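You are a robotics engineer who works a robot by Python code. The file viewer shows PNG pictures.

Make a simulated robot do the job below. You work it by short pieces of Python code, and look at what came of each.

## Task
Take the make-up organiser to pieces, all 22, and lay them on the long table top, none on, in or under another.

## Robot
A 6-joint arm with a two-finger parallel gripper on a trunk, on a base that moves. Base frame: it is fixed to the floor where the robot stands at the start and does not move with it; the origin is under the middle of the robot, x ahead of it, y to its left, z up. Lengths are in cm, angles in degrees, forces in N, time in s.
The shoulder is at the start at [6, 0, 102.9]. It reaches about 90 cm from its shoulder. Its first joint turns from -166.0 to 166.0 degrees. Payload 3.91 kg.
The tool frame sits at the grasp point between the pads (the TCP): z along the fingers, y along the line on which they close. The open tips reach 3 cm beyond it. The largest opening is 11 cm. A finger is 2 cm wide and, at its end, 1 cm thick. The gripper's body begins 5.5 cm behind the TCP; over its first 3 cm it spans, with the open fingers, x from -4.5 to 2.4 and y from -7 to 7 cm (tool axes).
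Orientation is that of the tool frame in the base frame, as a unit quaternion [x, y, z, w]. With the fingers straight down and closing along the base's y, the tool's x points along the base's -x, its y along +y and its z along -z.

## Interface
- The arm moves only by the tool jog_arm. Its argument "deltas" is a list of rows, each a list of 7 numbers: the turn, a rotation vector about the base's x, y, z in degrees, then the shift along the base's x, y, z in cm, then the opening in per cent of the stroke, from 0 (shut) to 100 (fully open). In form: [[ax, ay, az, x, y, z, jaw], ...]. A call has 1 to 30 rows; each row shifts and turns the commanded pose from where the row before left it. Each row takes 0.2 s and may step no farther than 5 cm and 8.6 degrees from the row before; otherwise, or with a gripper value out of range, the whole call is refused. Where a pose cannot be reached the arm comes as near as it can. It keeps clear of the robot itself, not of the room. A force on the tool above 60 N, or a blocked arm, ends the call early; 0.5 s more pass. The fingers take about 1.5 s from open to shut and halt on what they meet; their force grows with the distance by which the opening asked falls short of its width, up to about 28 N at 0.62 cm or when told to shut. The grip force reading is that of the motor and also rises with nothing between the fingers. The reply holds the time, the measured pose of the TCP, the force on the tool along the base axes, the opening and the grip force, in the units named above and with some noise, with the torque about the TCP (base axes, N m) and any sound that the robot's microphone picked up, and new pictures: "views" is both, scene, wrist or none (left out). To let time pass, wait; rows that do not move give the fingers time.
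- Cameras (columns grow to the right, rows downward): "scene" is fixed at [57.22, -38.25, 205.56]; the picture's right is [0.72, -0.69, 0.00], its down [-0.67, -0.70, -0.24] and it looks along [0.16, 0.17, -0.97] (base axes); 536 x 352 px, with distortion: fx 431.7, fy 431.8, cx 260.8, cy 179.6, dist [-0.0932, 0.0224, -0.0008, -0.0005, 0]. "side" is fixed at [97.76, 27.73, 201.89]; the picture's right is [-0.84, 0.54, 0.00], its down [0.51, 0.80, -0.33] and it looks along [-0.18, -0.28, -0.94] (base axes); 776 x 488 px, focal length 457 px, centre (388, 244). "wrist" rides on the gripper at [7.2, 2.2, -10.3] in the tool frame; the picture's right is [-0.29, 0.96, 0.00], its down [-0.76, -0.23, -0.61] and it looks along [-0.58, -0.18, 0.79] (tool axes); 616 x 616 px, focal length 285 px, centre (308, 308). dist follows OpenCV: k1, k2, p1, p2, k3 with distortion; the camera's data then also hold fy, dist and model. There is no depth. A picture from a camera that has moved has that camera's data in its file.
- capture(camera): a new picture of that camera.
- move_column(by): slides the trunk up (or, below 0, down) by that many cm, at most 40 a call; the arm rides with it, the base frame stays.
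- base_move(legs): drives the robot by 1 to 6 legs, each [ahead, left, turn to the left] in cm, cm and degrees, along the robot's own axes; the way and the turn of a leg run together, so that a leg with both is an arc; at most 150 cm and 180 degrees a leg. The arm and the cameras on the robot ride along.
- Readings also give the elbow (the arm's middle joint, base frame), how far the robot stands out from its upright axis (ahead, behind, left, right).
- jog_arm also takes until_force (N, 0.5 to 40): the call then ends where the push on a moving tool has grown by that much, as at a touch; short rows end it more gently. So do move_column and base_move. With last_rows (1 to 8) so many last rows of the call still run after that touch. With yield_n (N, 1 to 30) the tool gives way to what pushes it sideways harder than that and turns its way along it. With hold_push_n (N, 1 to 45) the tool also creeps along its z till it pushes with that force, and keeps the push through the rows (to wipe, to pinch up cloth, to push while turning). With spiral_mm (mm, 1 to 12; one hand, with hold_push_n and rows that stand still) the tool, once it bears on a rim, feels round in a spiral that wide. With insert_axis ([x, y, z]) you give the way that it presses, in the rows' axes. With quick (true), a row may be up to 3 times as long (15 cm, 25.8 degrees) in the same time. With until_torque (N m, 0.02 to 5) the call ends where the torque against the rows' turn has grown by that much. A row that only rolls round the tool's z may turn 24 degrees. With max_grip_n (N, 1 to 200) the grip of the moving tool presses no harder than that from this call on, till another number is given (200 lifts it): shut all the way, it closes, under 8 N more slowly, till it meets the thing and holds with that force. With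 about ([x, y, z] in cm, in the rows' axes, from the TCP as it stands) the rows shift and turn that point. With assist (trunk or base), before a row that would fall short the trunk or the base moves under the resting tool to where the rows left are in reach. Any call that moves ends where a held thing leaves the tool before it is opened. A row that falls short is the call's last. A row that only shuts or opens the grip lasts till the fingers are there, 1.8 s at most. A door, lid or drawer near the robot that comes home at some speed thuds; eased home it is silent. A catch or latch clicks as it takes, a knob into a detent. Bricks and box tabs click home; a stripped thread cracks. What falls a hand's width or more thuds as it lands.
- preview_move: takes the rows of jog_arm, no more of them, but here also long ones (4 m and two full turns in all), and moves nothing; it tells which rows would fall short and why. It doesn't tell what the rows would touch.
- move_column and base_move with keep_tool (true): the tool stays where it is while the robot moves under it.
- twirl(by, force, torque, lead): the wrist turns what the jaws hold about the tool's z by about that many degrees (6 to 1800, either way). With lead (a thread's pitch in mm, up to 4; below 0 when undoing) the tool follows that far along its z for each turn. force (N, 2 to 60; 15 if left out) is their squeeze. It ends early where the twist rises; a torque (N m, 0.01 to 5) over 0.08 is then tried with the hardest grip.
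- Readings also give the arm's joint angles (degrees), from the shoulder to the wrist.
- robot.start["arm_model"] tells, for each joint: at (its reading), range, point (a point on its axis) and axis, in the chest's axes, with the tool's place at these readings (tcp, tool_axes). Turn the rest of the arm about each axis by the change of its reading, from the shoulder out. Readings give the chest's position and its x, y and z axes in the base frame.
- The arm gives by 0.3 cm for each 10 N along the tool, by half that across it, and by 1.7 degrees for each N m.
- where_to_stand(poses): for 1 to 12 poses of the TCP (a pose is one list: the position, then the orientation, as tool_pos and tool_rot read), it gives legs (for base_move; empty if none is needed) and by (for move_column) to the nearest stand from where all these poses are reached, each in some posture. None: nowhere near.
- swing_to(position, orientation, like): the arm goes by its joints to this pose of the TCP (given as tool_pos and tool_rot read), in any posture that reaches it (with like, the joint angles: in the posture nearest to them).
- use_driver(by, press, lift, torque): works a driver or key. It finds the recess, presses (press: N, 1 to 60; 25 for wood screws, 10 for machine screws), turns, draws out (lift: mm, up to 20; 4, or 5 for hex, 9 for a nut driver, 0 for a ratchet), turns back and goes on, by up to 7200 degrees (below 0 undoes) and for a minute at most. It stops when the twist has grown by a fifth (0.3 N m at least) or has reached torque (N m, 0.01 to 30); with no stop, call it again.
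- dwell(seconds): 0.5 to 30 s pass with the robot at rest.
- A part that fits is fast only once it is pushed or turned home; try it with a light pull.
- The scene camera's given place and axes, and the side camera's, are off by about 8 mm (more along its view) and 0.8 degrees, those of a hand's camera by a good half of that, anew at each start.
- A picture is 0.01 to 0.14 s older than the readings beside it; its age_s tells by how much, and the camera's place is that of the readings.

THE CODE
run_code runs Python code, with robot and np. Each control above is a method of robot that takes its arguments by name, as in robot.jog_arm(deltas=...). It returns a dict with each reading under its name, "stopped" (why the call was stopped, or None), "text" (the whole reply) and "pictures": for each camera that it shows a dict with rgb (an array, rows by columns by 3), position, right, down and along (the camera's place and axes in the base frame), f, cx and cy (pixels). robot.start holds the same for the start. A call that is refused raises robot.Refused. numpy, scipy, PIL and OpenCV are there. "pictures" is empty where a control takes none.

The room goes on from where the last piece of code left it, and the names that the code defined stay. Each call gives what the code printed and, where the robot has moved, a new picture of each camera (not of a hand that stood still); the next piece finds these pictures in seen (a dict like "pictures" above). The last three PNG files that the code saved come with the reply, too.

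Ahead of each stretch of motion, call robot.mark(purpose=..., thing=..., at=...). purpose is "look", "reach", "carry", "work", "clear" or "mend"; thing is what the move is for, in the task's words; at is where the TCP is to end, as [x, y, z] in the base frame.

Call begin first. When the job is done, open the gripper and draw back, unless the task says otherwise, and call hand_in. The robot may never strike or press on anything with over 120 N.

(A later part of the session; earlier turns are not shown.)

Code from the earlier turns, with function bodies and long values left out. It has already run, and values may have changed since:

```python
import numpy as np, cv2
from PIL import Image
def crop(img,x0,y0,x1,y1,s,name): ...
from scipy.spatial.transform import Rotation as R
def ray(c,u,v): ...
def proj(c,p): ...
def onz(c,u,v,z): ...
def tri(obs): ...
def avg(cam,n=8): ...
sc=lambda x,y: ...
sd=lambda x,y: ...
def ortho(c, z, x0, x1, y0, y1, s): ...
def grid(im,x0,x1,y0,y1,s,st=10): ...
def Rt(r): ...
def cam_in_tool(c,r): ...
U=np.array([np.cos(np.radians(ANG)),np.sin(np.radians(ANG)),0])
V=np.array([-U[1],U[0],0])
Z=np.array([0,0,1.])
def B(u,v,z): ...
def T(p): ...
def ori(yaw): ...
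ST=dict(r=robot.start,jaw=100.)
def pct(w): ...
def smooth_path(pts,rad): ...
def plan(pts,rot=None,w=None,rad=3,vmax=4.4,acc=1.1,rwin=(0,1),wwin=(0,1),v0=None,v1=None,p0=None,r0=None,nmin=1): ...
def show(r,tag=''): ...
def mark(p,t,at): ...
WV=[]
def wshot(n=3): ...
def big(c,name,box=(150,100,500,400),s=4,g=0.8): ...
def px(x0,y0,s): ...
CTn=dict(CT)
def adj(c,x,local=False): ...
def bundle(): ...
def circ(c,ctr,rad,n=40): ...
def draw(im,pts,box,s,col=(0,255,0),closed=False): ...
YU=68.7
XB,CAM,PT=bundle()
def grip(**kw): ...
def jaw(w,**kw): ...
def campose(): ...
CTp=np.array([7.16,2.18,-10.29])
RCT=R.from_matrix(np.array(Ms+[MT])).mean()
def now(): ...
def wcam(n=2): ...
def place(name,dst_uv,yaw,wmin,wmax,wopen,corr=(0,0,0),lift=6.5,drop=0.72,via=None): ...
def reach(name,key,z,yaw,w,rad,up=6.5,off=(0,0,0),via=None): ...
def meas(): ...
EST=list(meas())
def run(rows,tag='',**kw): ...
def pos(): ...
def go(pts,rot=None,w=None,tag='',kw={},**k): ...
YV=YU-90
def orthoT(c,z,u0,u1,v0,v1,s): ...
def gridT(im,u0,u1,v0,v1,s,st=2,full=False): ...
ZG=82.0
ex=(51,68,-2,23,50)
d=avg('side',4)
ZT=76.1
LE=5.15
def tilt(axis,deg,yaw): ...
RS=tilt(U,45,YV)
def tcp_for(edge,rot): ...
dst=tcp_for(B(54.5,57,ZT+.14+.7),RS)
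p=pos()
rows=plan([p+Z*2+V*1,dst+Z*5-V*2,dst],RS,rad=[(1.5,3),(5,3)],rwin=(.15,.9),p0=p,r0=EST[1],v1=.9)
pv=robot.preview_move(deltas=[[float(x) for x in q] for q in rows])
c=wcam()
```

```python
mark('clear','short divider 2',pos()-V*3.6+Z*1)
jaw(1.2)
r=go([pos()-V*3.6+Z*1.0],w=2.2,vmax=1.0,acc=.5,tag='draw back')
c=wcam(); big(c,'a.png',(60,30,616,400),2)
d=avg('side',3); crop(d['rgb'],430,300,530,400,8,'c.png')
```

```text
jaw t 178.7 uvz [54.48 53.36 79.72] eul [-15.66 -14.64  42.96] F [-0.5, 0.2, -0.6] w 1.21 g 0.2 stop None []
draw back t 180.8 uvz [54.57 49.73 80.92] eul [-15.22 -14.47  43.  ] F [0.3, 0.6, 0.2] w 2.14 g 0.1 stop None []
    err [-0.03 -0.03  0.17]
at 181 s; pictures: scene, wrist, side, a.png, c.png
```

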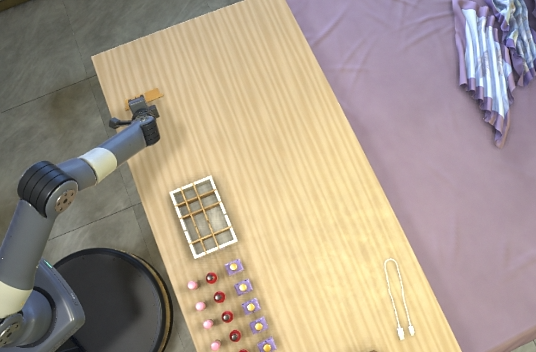

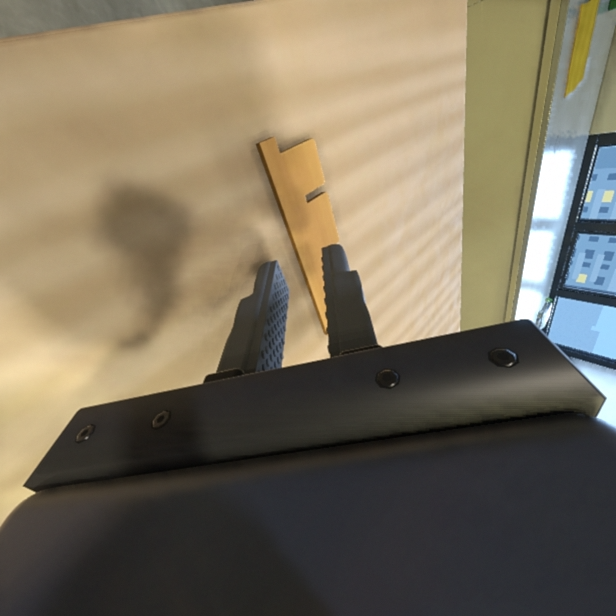

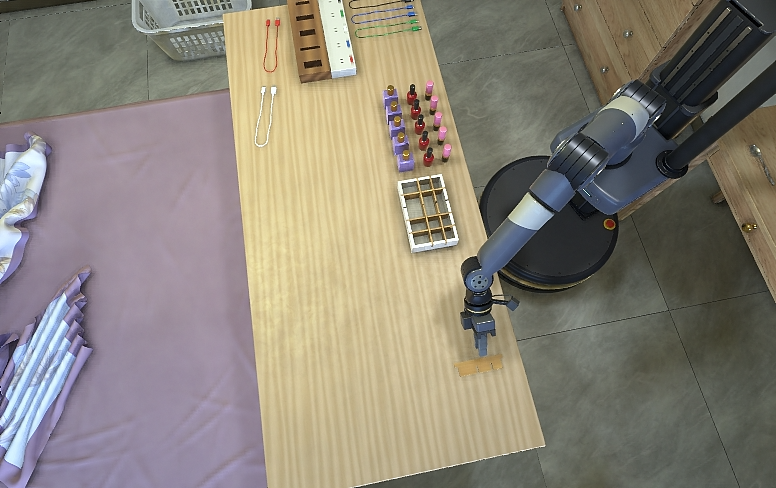

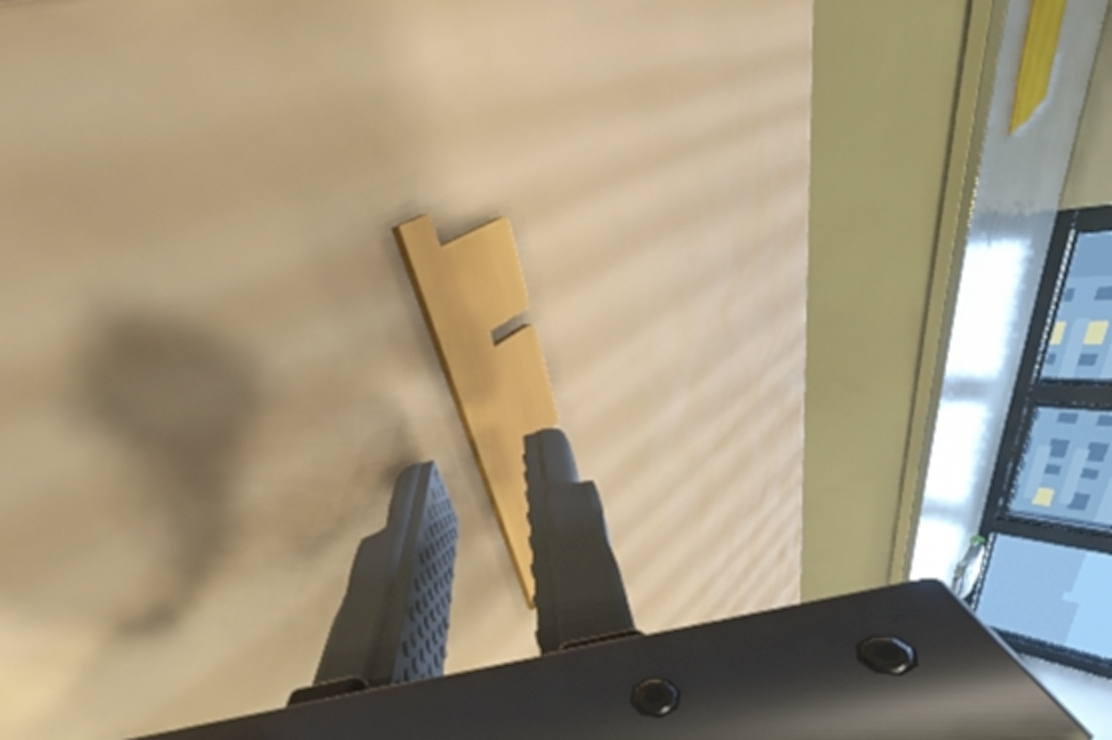

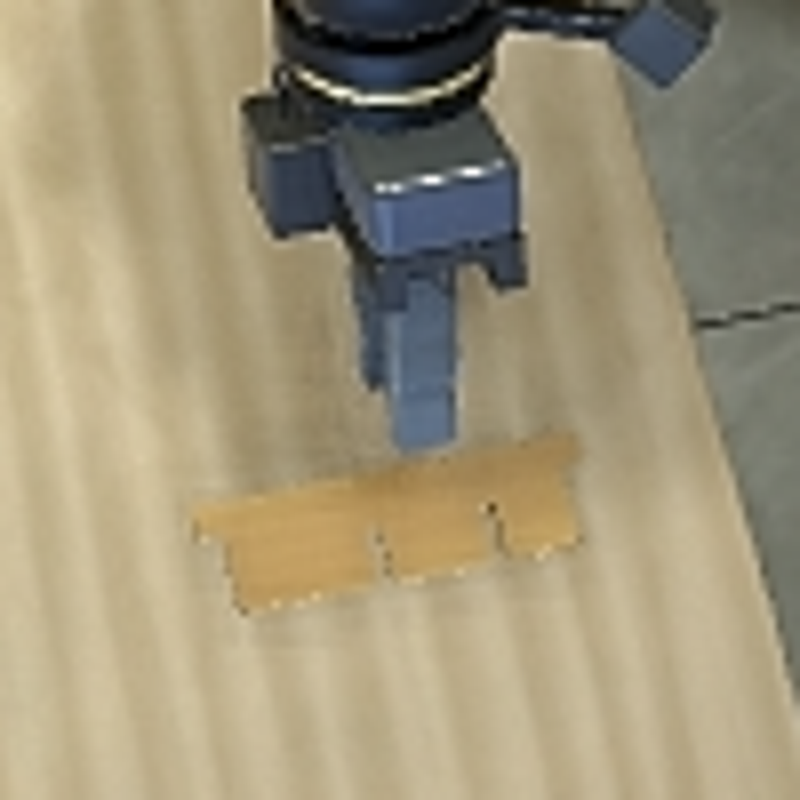

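```python
print('laid',T(onz(c,60+395/2,30+228/2,76.4)),T(onz(c,60+507/2,30+217/2,76.4)))
CTa=adj(dict(CTn,position=CTp,right=RCT.as_matrix()[:,0],down=RCT.as_matrix()[:,1],along=RCT.as_matrix()[:,2]),XB[:6])
def orthoTool(c,z,x0,x1,y0,y1,s):
    xs=x1-(np.arange(int((x1-x0)*s))+.5)/s; ys=y0+(np.arange(int((y1-y0)*s))+.5)/s
    X,Y=np.meshgrid(xs,ys,indexing='ij')
    uv=proj(CTa,np.stack([X.ravel(),Y.ravel(),np.full(X.size,z)],1)).reshape(X.shape+(2,)).astype(np.float32)
    im=cv2.remap(c['rgb'],uv[...,0],uv[...,1],cv2.INTER_CUBIC); im=(255*(im/255.)**.75).astype(np.uint8)
    k=int(-y0*s)
    for j in range(0,im.shape[0],20): im[j:j+8,k]=(0,255,0)
    return im
A=[orthoTool(WV[i],1.6,-2,7,-2,2,100) for i in (-5,-3,-2)]
Image.fromarray(np.hstack(A)).save('b.png')
YL=68.6
g=B(60.58,10.45,ZG)
mark('reach','far long divider',g); p=pos()
r=go([p+Z*7-V*4,g+Z*7,g],ori(YL),2.2,rad=[(5,5),(5,3)],rwin=(.08,.88),tag='reach',v1=.8)
c=wcam(); Image.fromarray(orthoTool(c,pos()[2]-80.4,-4,11,-5,5,70)).save('a.png')
```

```text
laid [48.6  53.46 76.4 ] [49.48 57.15 76.4 ]
reach t 185.1 uvz [60.59 10.27 82.02] eul [68.65 -0.13 -0.19] F [0.9, -0.3, -0.5] w 2.14 g 0.1 stop None []
    err [-0.04 -0.17  0.08]
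at 185 s; pictures: scene, wrist, side, b.png, a.png
```

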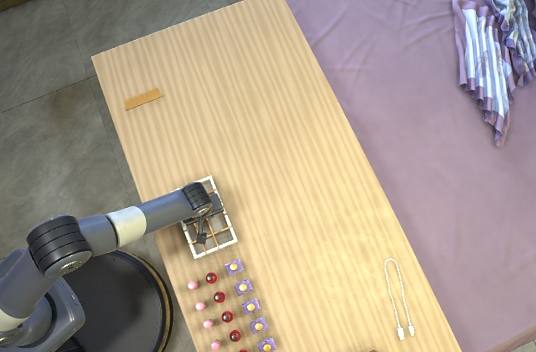

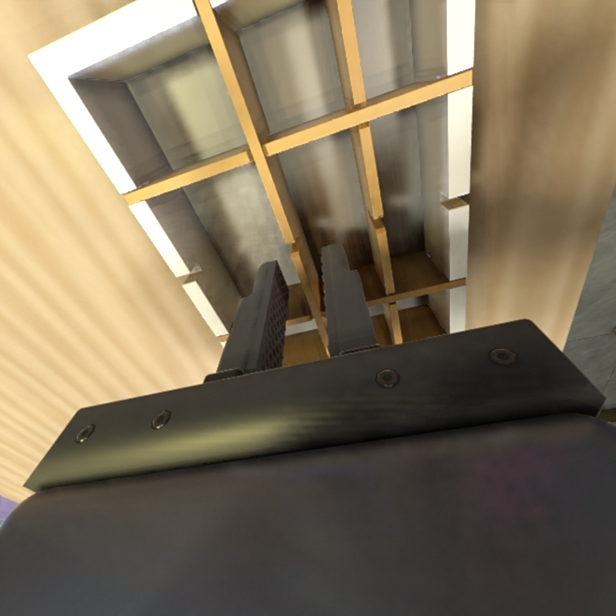

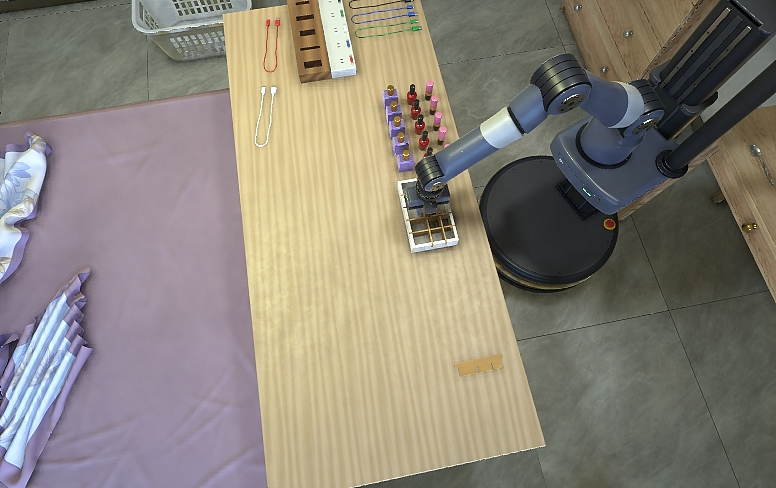

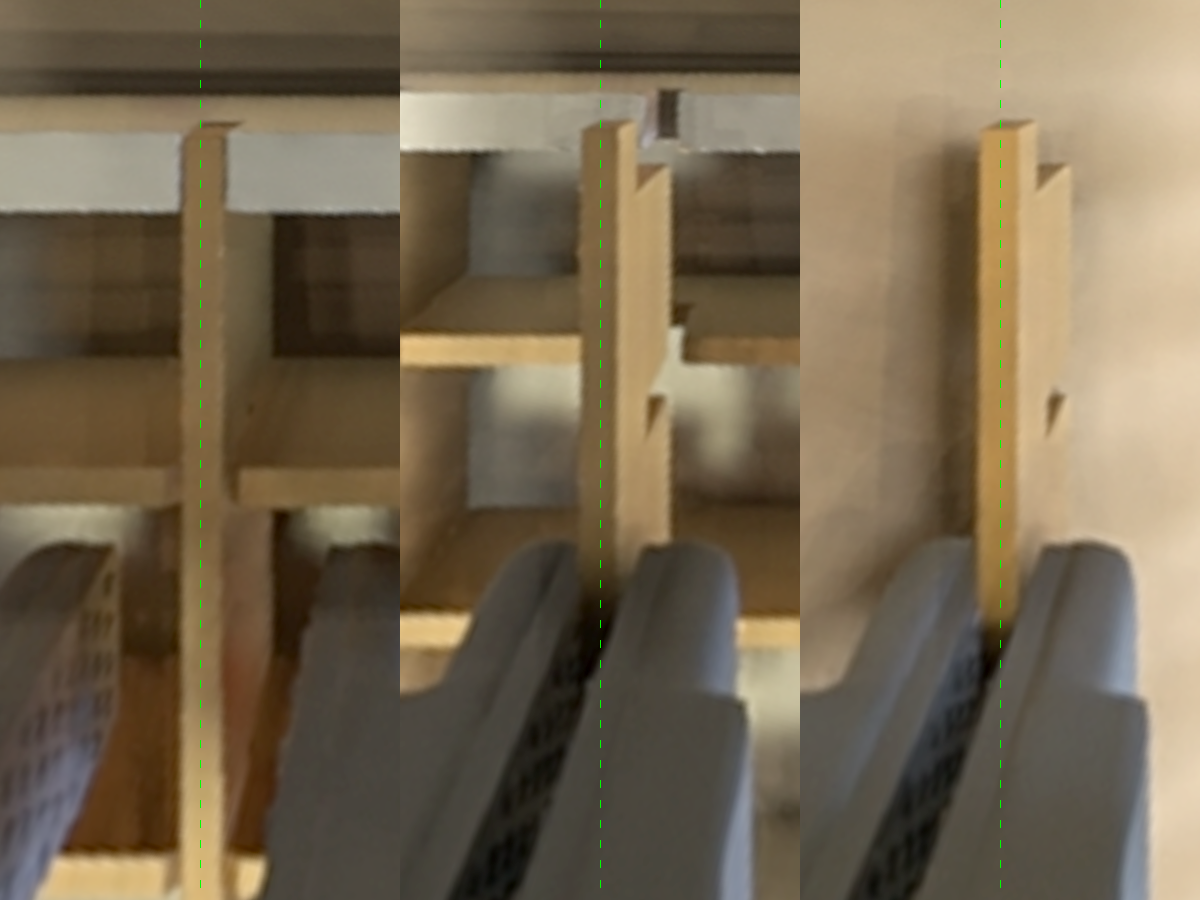

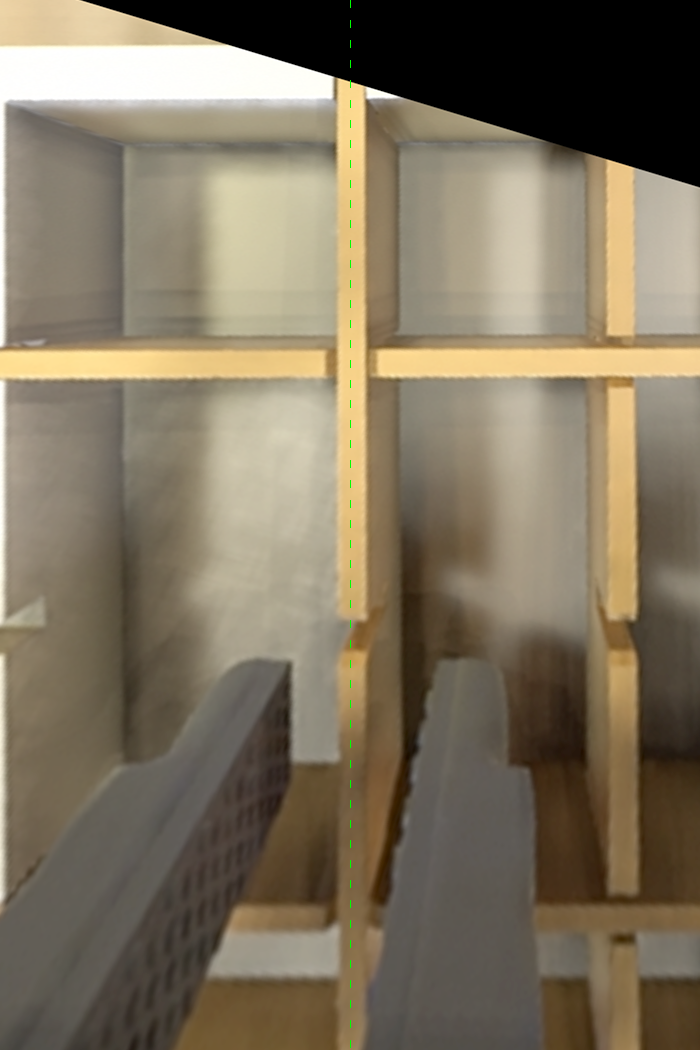

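```python
def pull(name,dy,dyaw):
    ty=EST[1].apply([0,1,0])
    r=run([[0,0,dyaw,*(ty*dy),0]],'grip')
    if not .15<r['width']<.5: print('BAD GRIP'); return False
    mark('work',name,pos()+Z*4.6); ST['zg']=pos()[2]
    r=run([[0,0,0,0,0,.28,0]]+[[0,0,0,0,0,.48,0]]*9,'pull',until_force=6)
    c=wcam(); big(c,'a.png',(0,0,616,400),2)
    Image.fromarray(gridT(orthoT(c,80.4,*ex),*ex)).save('b.png')
    return not r['stopped']
pull('far long divider',.05,.2)
```

```text
grip t 186.2 uvz [60.53 10.32 82.11] eul [68.97  0.06 -0.32] F [1.6, -0.8, 1.6] w 0.3 g 28.2 stop None []
pull t 188.6 uvz [60.52 10.35 86.6 ] eul [69.06  0.12 -0.22] F [-0.2, -0.9, -0.3] w 0.3 g 17.3 stop None []
at 189 s; pictures: scene, wrist, side, a.png, b.png
```

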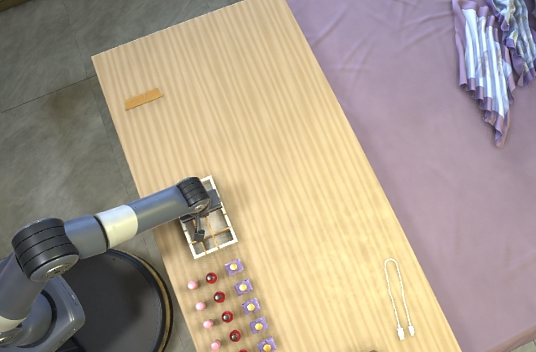

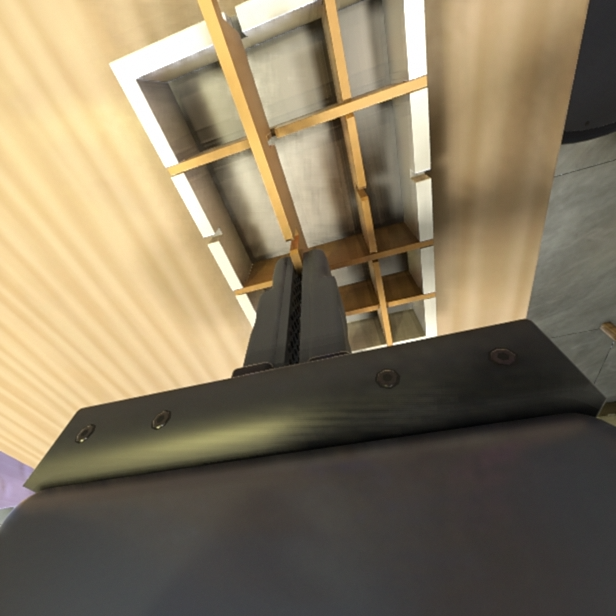

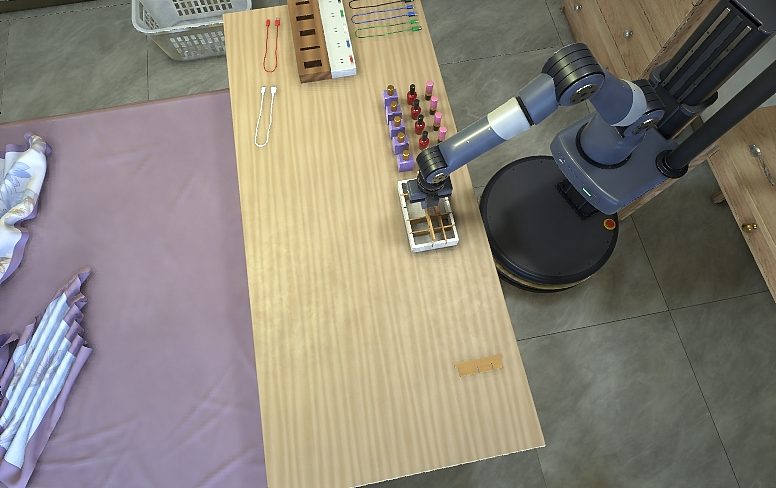

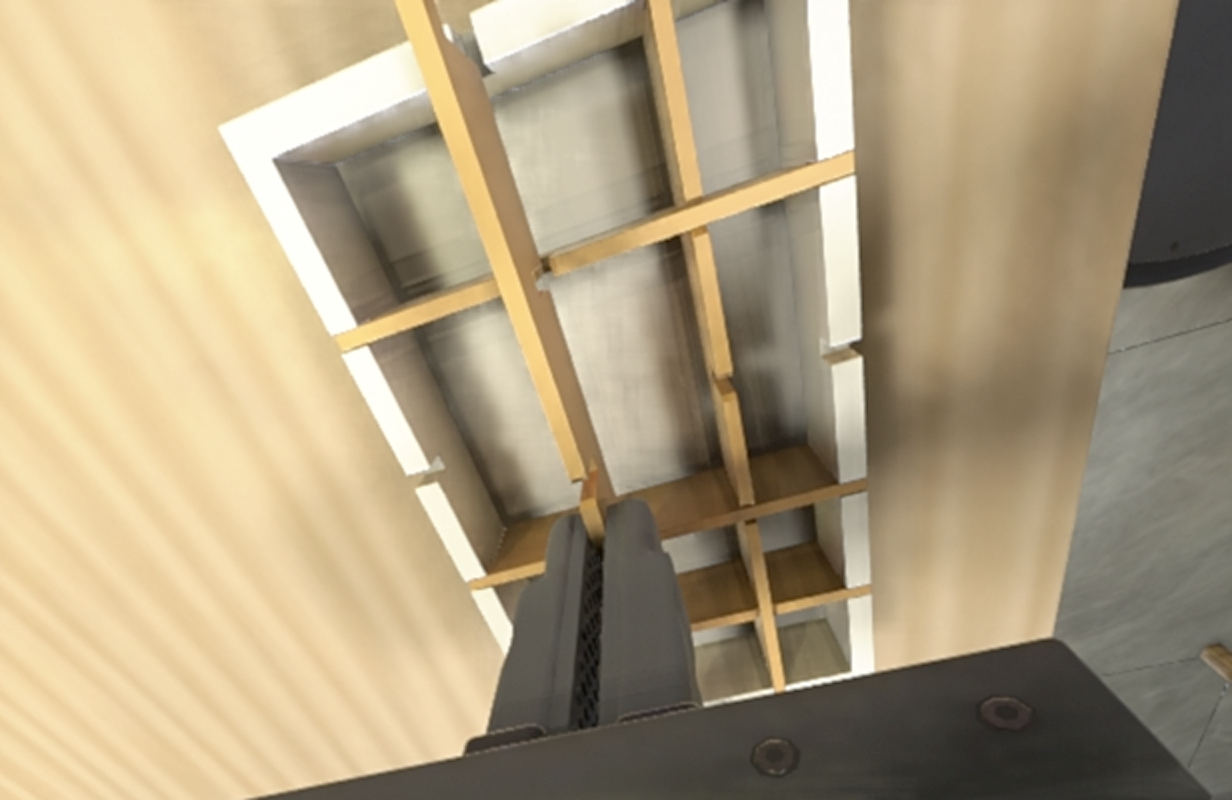

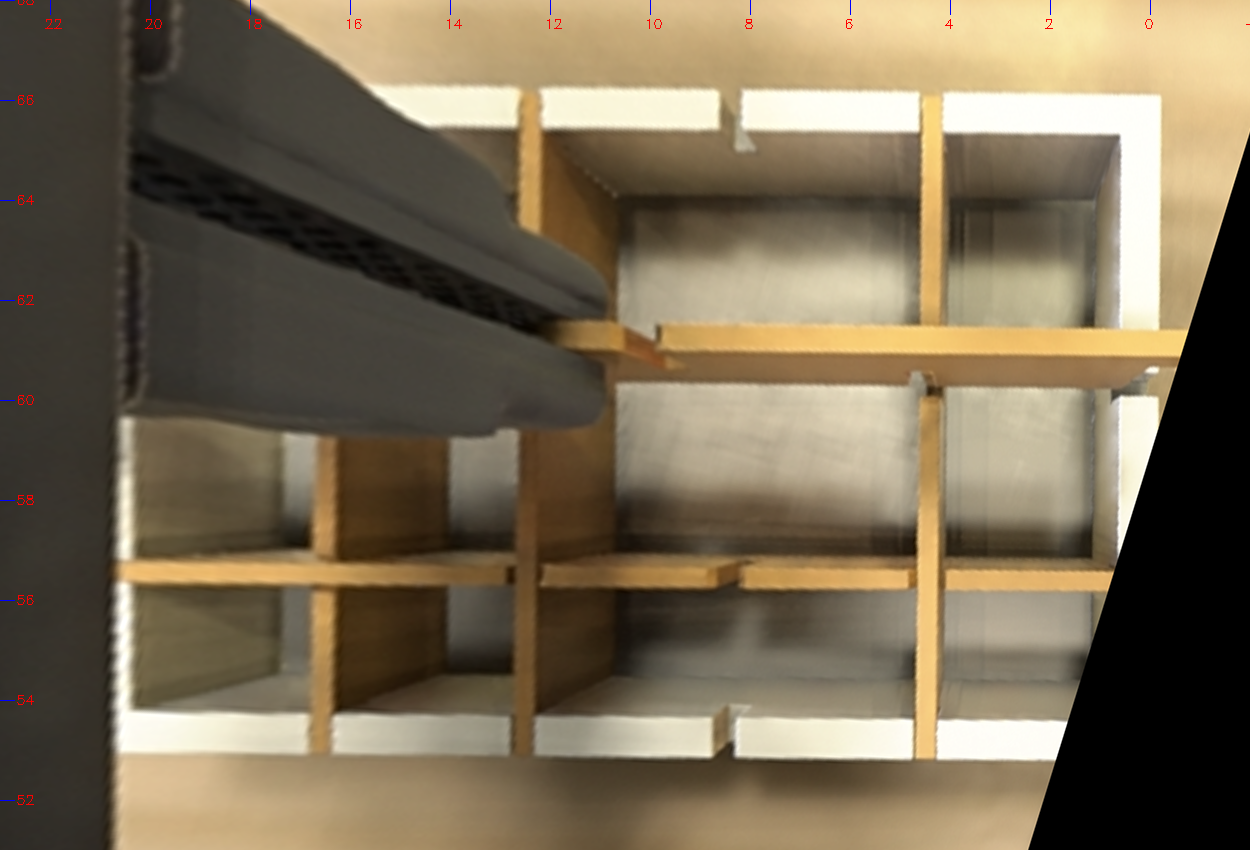

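```python
ZT=76.0
RL=tilt(V,-45,YU)
def lay(name,edge_uv,rot,back):
    global LE
    LE=ST['zg']-76.85
    dst=tcp_for(B(*edge_uv,ZT+.14+.55),rot); p=pos()
    d=dst-p; d[2]=0; d/=np.linalg.norm(d)
    rows=plan([p+Z*2+d*1,dst+Z*6-d*2,dst],rot,rad=[(1.5,3),(5,3)],rwin=(.15,.9),p0=p,r0=EST[1],v1=.9)
    pv=robot.preview_move(deltas=[[float(x) for x in q] for q in rows])
    if 'every row' not in pv['text']: print(pv['text']); return False
    mark('carry',name,dst-Z*.55)
    r=run(rows,'carry')
    if r['stopped']: return False
    r=run([[0,0,0,0,0,-.2,0]]*7,'touch',until_force=2)
    if not r['stopped']: print('NO TOUCH'); return False
    mark('clear',name,pos()+back*3.6+Z*1)
    jaw(1.2); return True
def away_and_reach(name,g,rot,back,up=7):
    # draw the lower finger out from under the leaning divider, then flow on to the next grasp
    p=pos(); j0=ST['jaw']; j1=pct(2.2)
    st=[.35,.7,1.0,1.3]; dirn=(back*3.35+Z*.95)/3.35
    rows=[[0,0,0,*(dirn*s),j0+(j1-j0)*(i+1)/4] for i,s in enumerate(st)]
    p1=p+dirn*sum(st); ST['jaw']=j1
    mark('reach',name,g)
    rows+=plan([p1+back*2+Z*(g[2]+up-p1[2]),g+Z*up,g],rot,rad=[(5,5),(5,3)],rwin=(.1,.88),p0=p1,r0=EST[1],v0=2.0,v1=.8)
    pv=robot.preview_move(deltas=[[float(x) for x in q] for q in rows[:30]]); print(pv['text'],len(rows))
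    r=run(rows,'reach'); print('    err',T(meas()[0]-g))
    c=wcam(); Image.fromarray(orthoTool(c,pos()[2]-80.4,-3,8,-4,4,100)).save('a.png'); return c
if lay('far long divider',(78,35),RL,-U):
    c=away_and_reach('short divider 3',B(58.8,12.48,ZG),ori(-21.3),-U)
```

```text
carry t 191.4 uvz [74.43 34.87 80.08] eul [ 61.2  -41.3  -19.61] F [0.8, -1.0, 0.7] w 0.3 g 17.3 stop None []
touch t 192.7 uvz [74.46 35.04 80.01] eul [ 61.33 -41.3  -19.73] F [0.0, 0.2, 0.6] w 0.3 g 17.0 stop stopped in row 4: the force on the tool changed by as much as was asked; the commanded pose now lies on the row's line, as far along as the tool got []
jaw t 193.2 uvz [74.36 35.04 79.9 ] eul [ 61.27 -41.34 -19.86] F [-0.3, 0.3, -0.5] w 1.22 g 0.2 stop None []
every row is in reach 23
reach t 198.3 uvz [58.93 12.57 82.13] eul [-21.56  -0.18  -0.27] F [0.2, -0.3, -0.1] w 2.17 g 0.1 stop None []
    err [0.02 0.14 0.1 ]
at 198 s; pictures: scene, wrist, side, a.png
```

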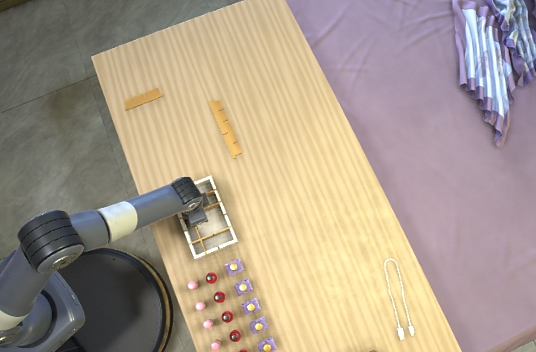

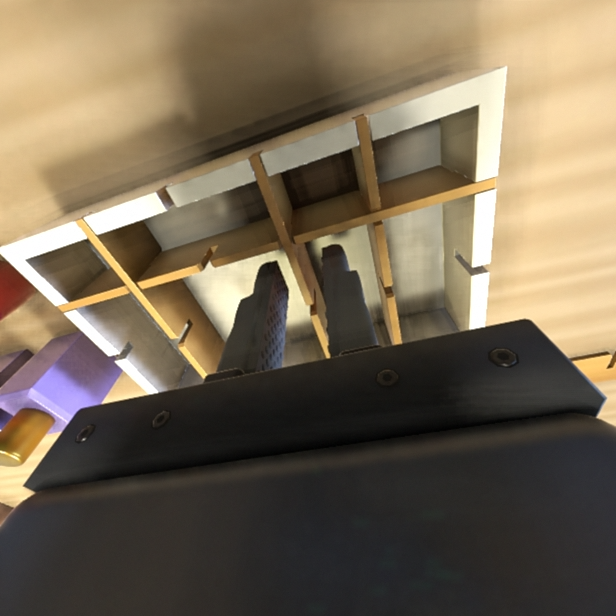

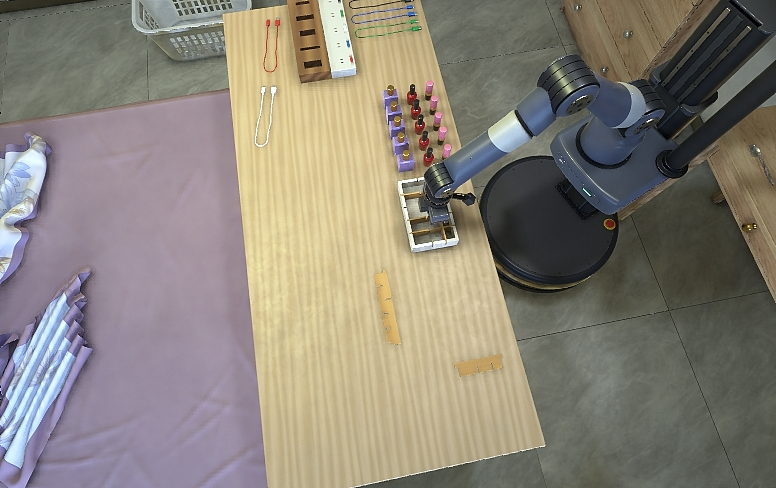

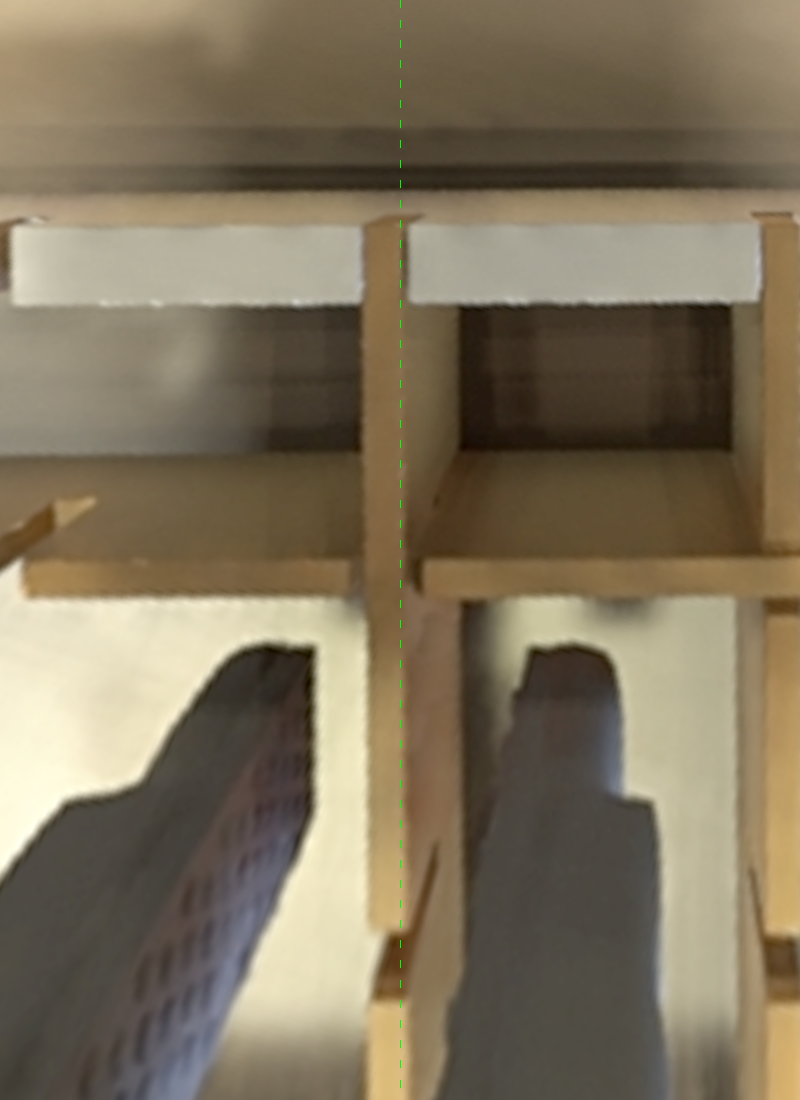

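```python
pull('short divider 3',-.11,.4)
```

```text
grip t 199.2 uvz [58.84 12.39 82.16] eul [-21.2   -0.34  -0.06] F [1.9, -0.6, 0.1] w 0.28 g 26.5 stop None []
pull t 201.6 uvz [58.64 12.33 86.74] eul [-21.2   -0.23  -0.04] F [-0.7, 0.4, -0.2] w 0.28 g 17.5 stop None []
at 202 s; pictures: scene, wrist, side, a.png, b.png
```

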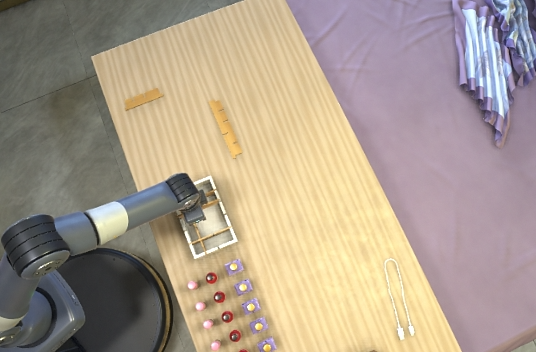

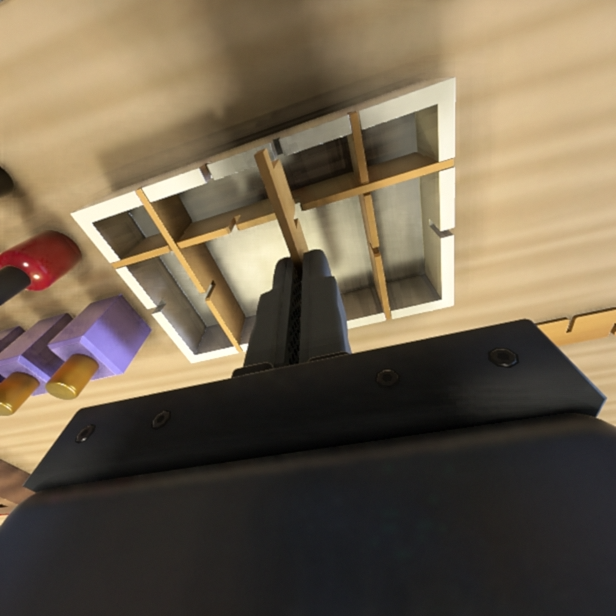

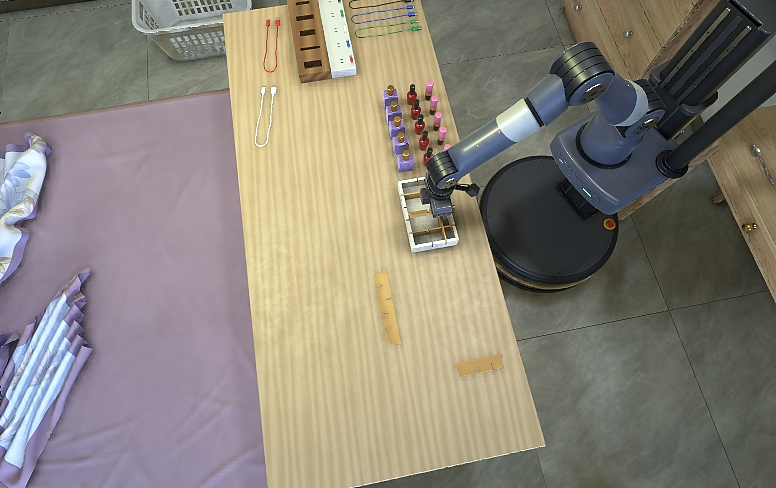

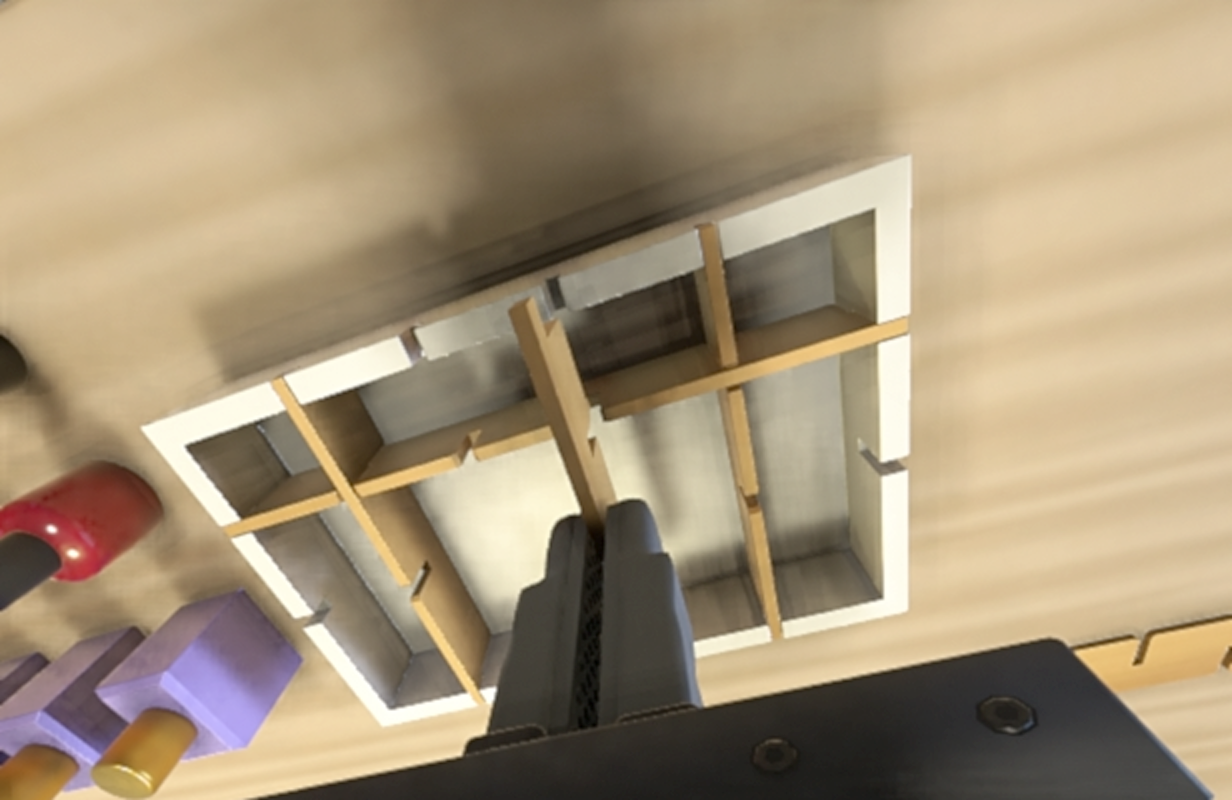

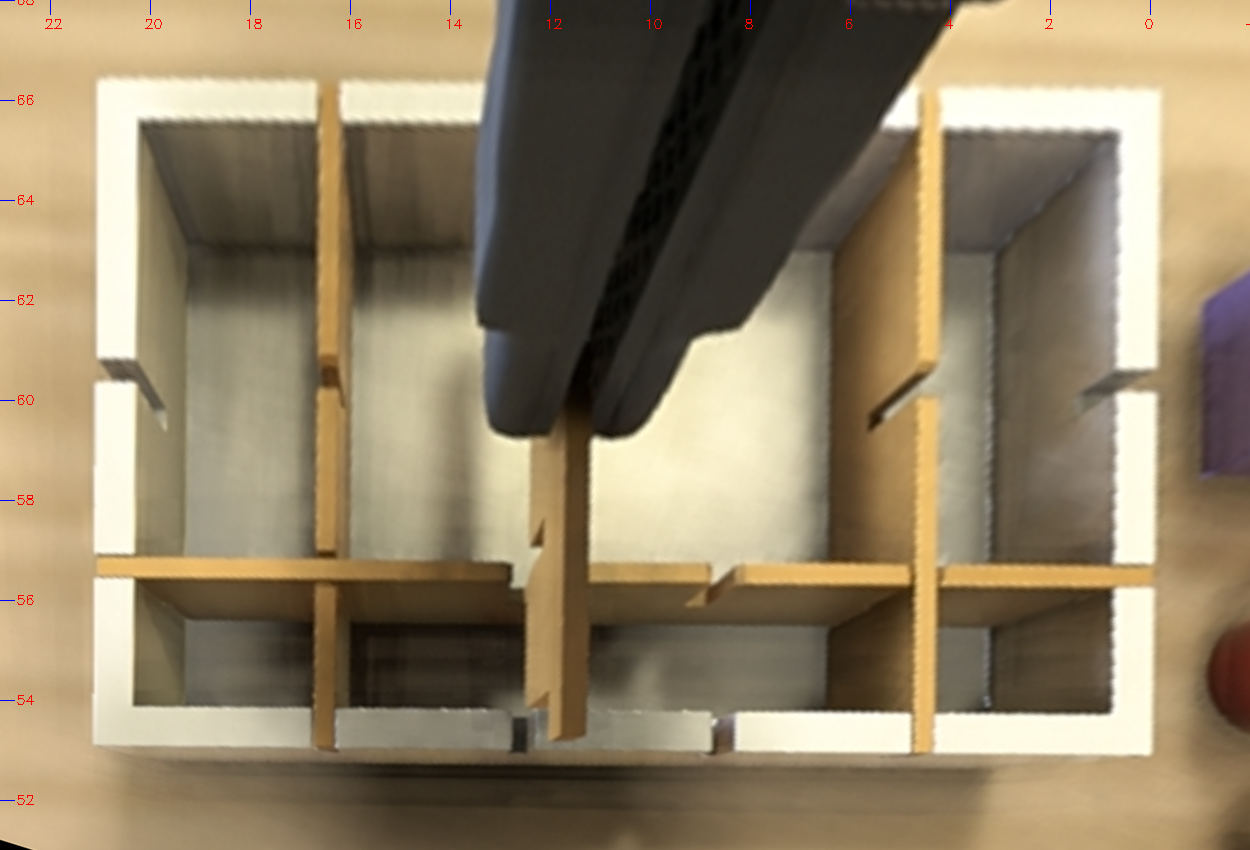

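```python
if lay('short divider 3',(54.5,51.4),RS,-V):
    c=away_and_reach('short divider 1',B(58.8,4.45,ZG),ori(-21.25),-V)
```

```text
carry t 204.8 uvz [54.53 47.79 80.26] eul [-15.49 -14.46  43.01] F [-0.2, -0.2, -0.2] w 0.28 g 17.1 stop None []
touch t 206.2 uvz [54.3  47.71 79.97] eul [-15.64 -14.39  43.  ] F [0.0, -0.1, 1.8] w 0.28 g 17.1 stop stopped in row 5: the force on the tool changed by as much as was asked; the commanded pose now lies on the row's line, as far along as the tool got []
jaw t 206.8 uvz [54.43 47.6  79.91] eul [-15.51 -14.36  43.13] F [0.7, -0.1, -0.7] w 1.22 g 0.0 stop None []
every row is in reach 19
reach t 211.1 uvz [58.83  4.4  82.07] eul [-21.32  -0.29   0.3 ] F [0.1, 0.5, -0.2] w 2.22 g 0.0 stop None []
    err [ 0.01 -0.09  0.1 ]
at 211 s; pictures: scene, wrist, side, a.png
```

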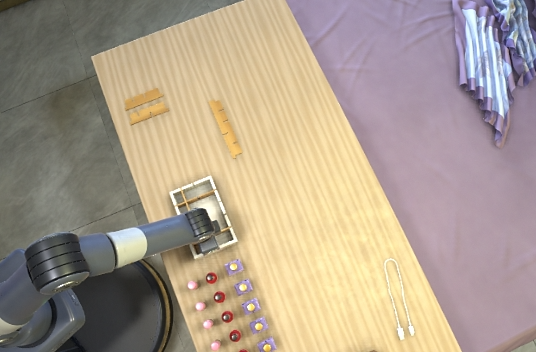

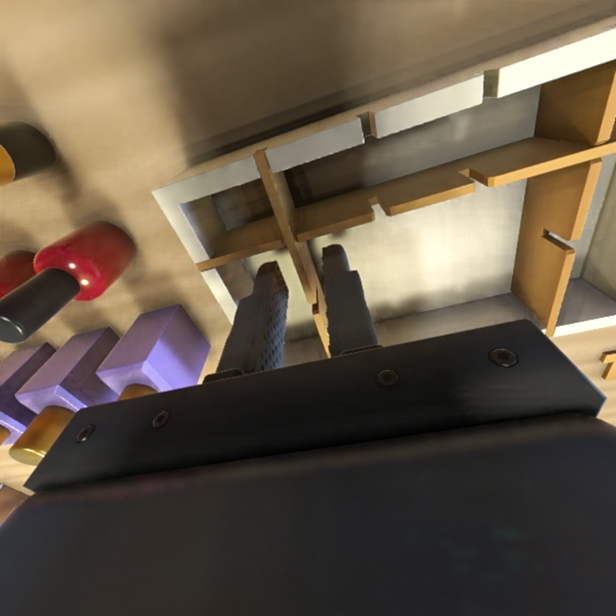

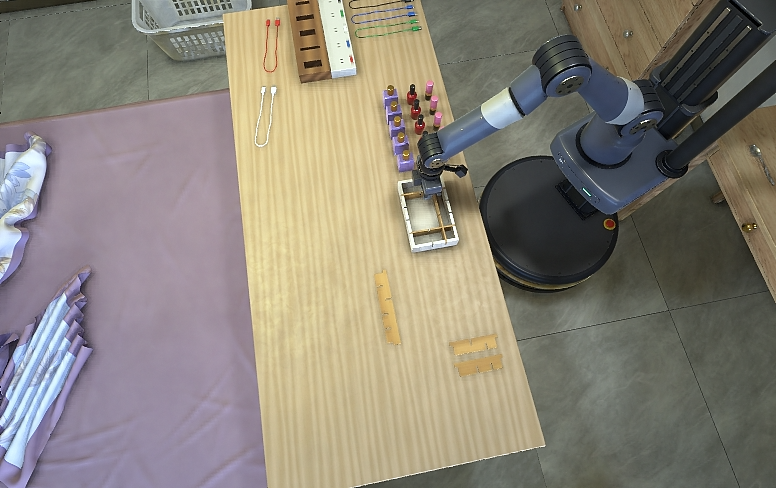

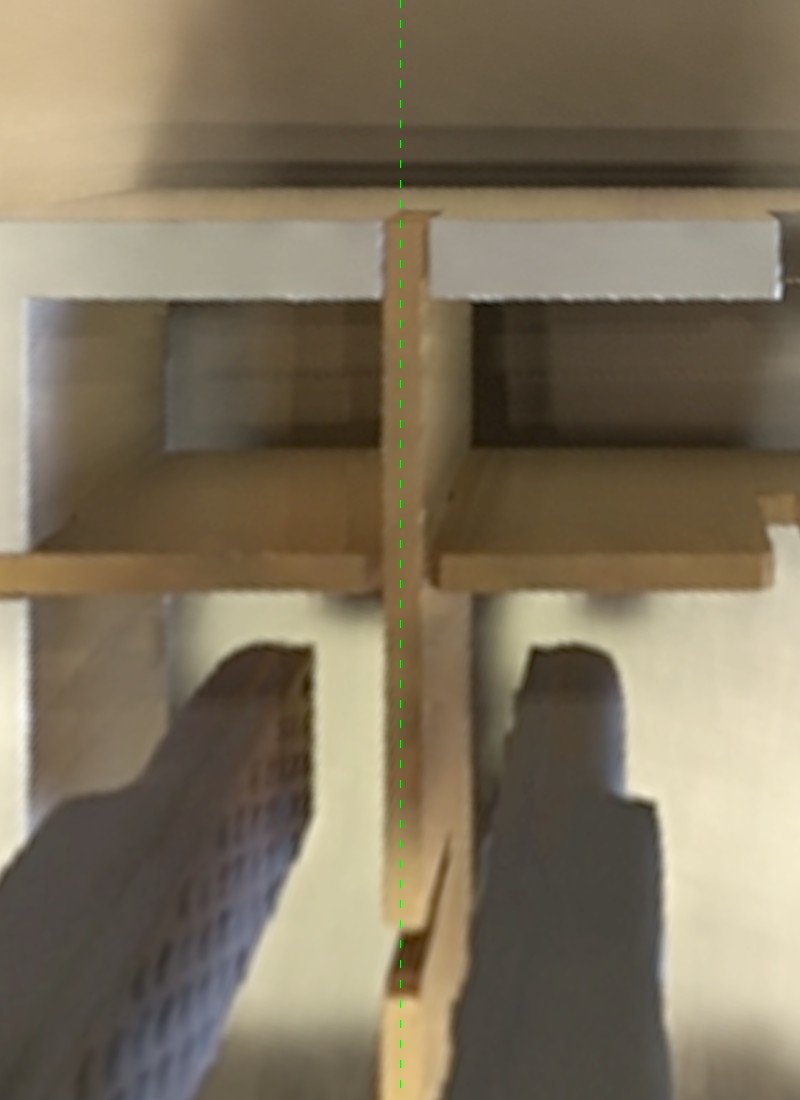

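```python
pull('short divider 1',.05,0)
```

```text
grip t 212.0 uvz [58.88  4.43 82.09] eul [-21.2   -0.04   0.23] F [0.2, 0.9, 1.2] w 0.31 g 22.6 stop None []
pull t 214.4 uvz [58.83  4.39 86.66] eul [-21.2   -0.04   0.23] F [-0.6, 0.6, 0.4] w 0.31 g 17.0 stop None []
at 214 s; pictures: scene, wrist, side, a.png, b.png
```

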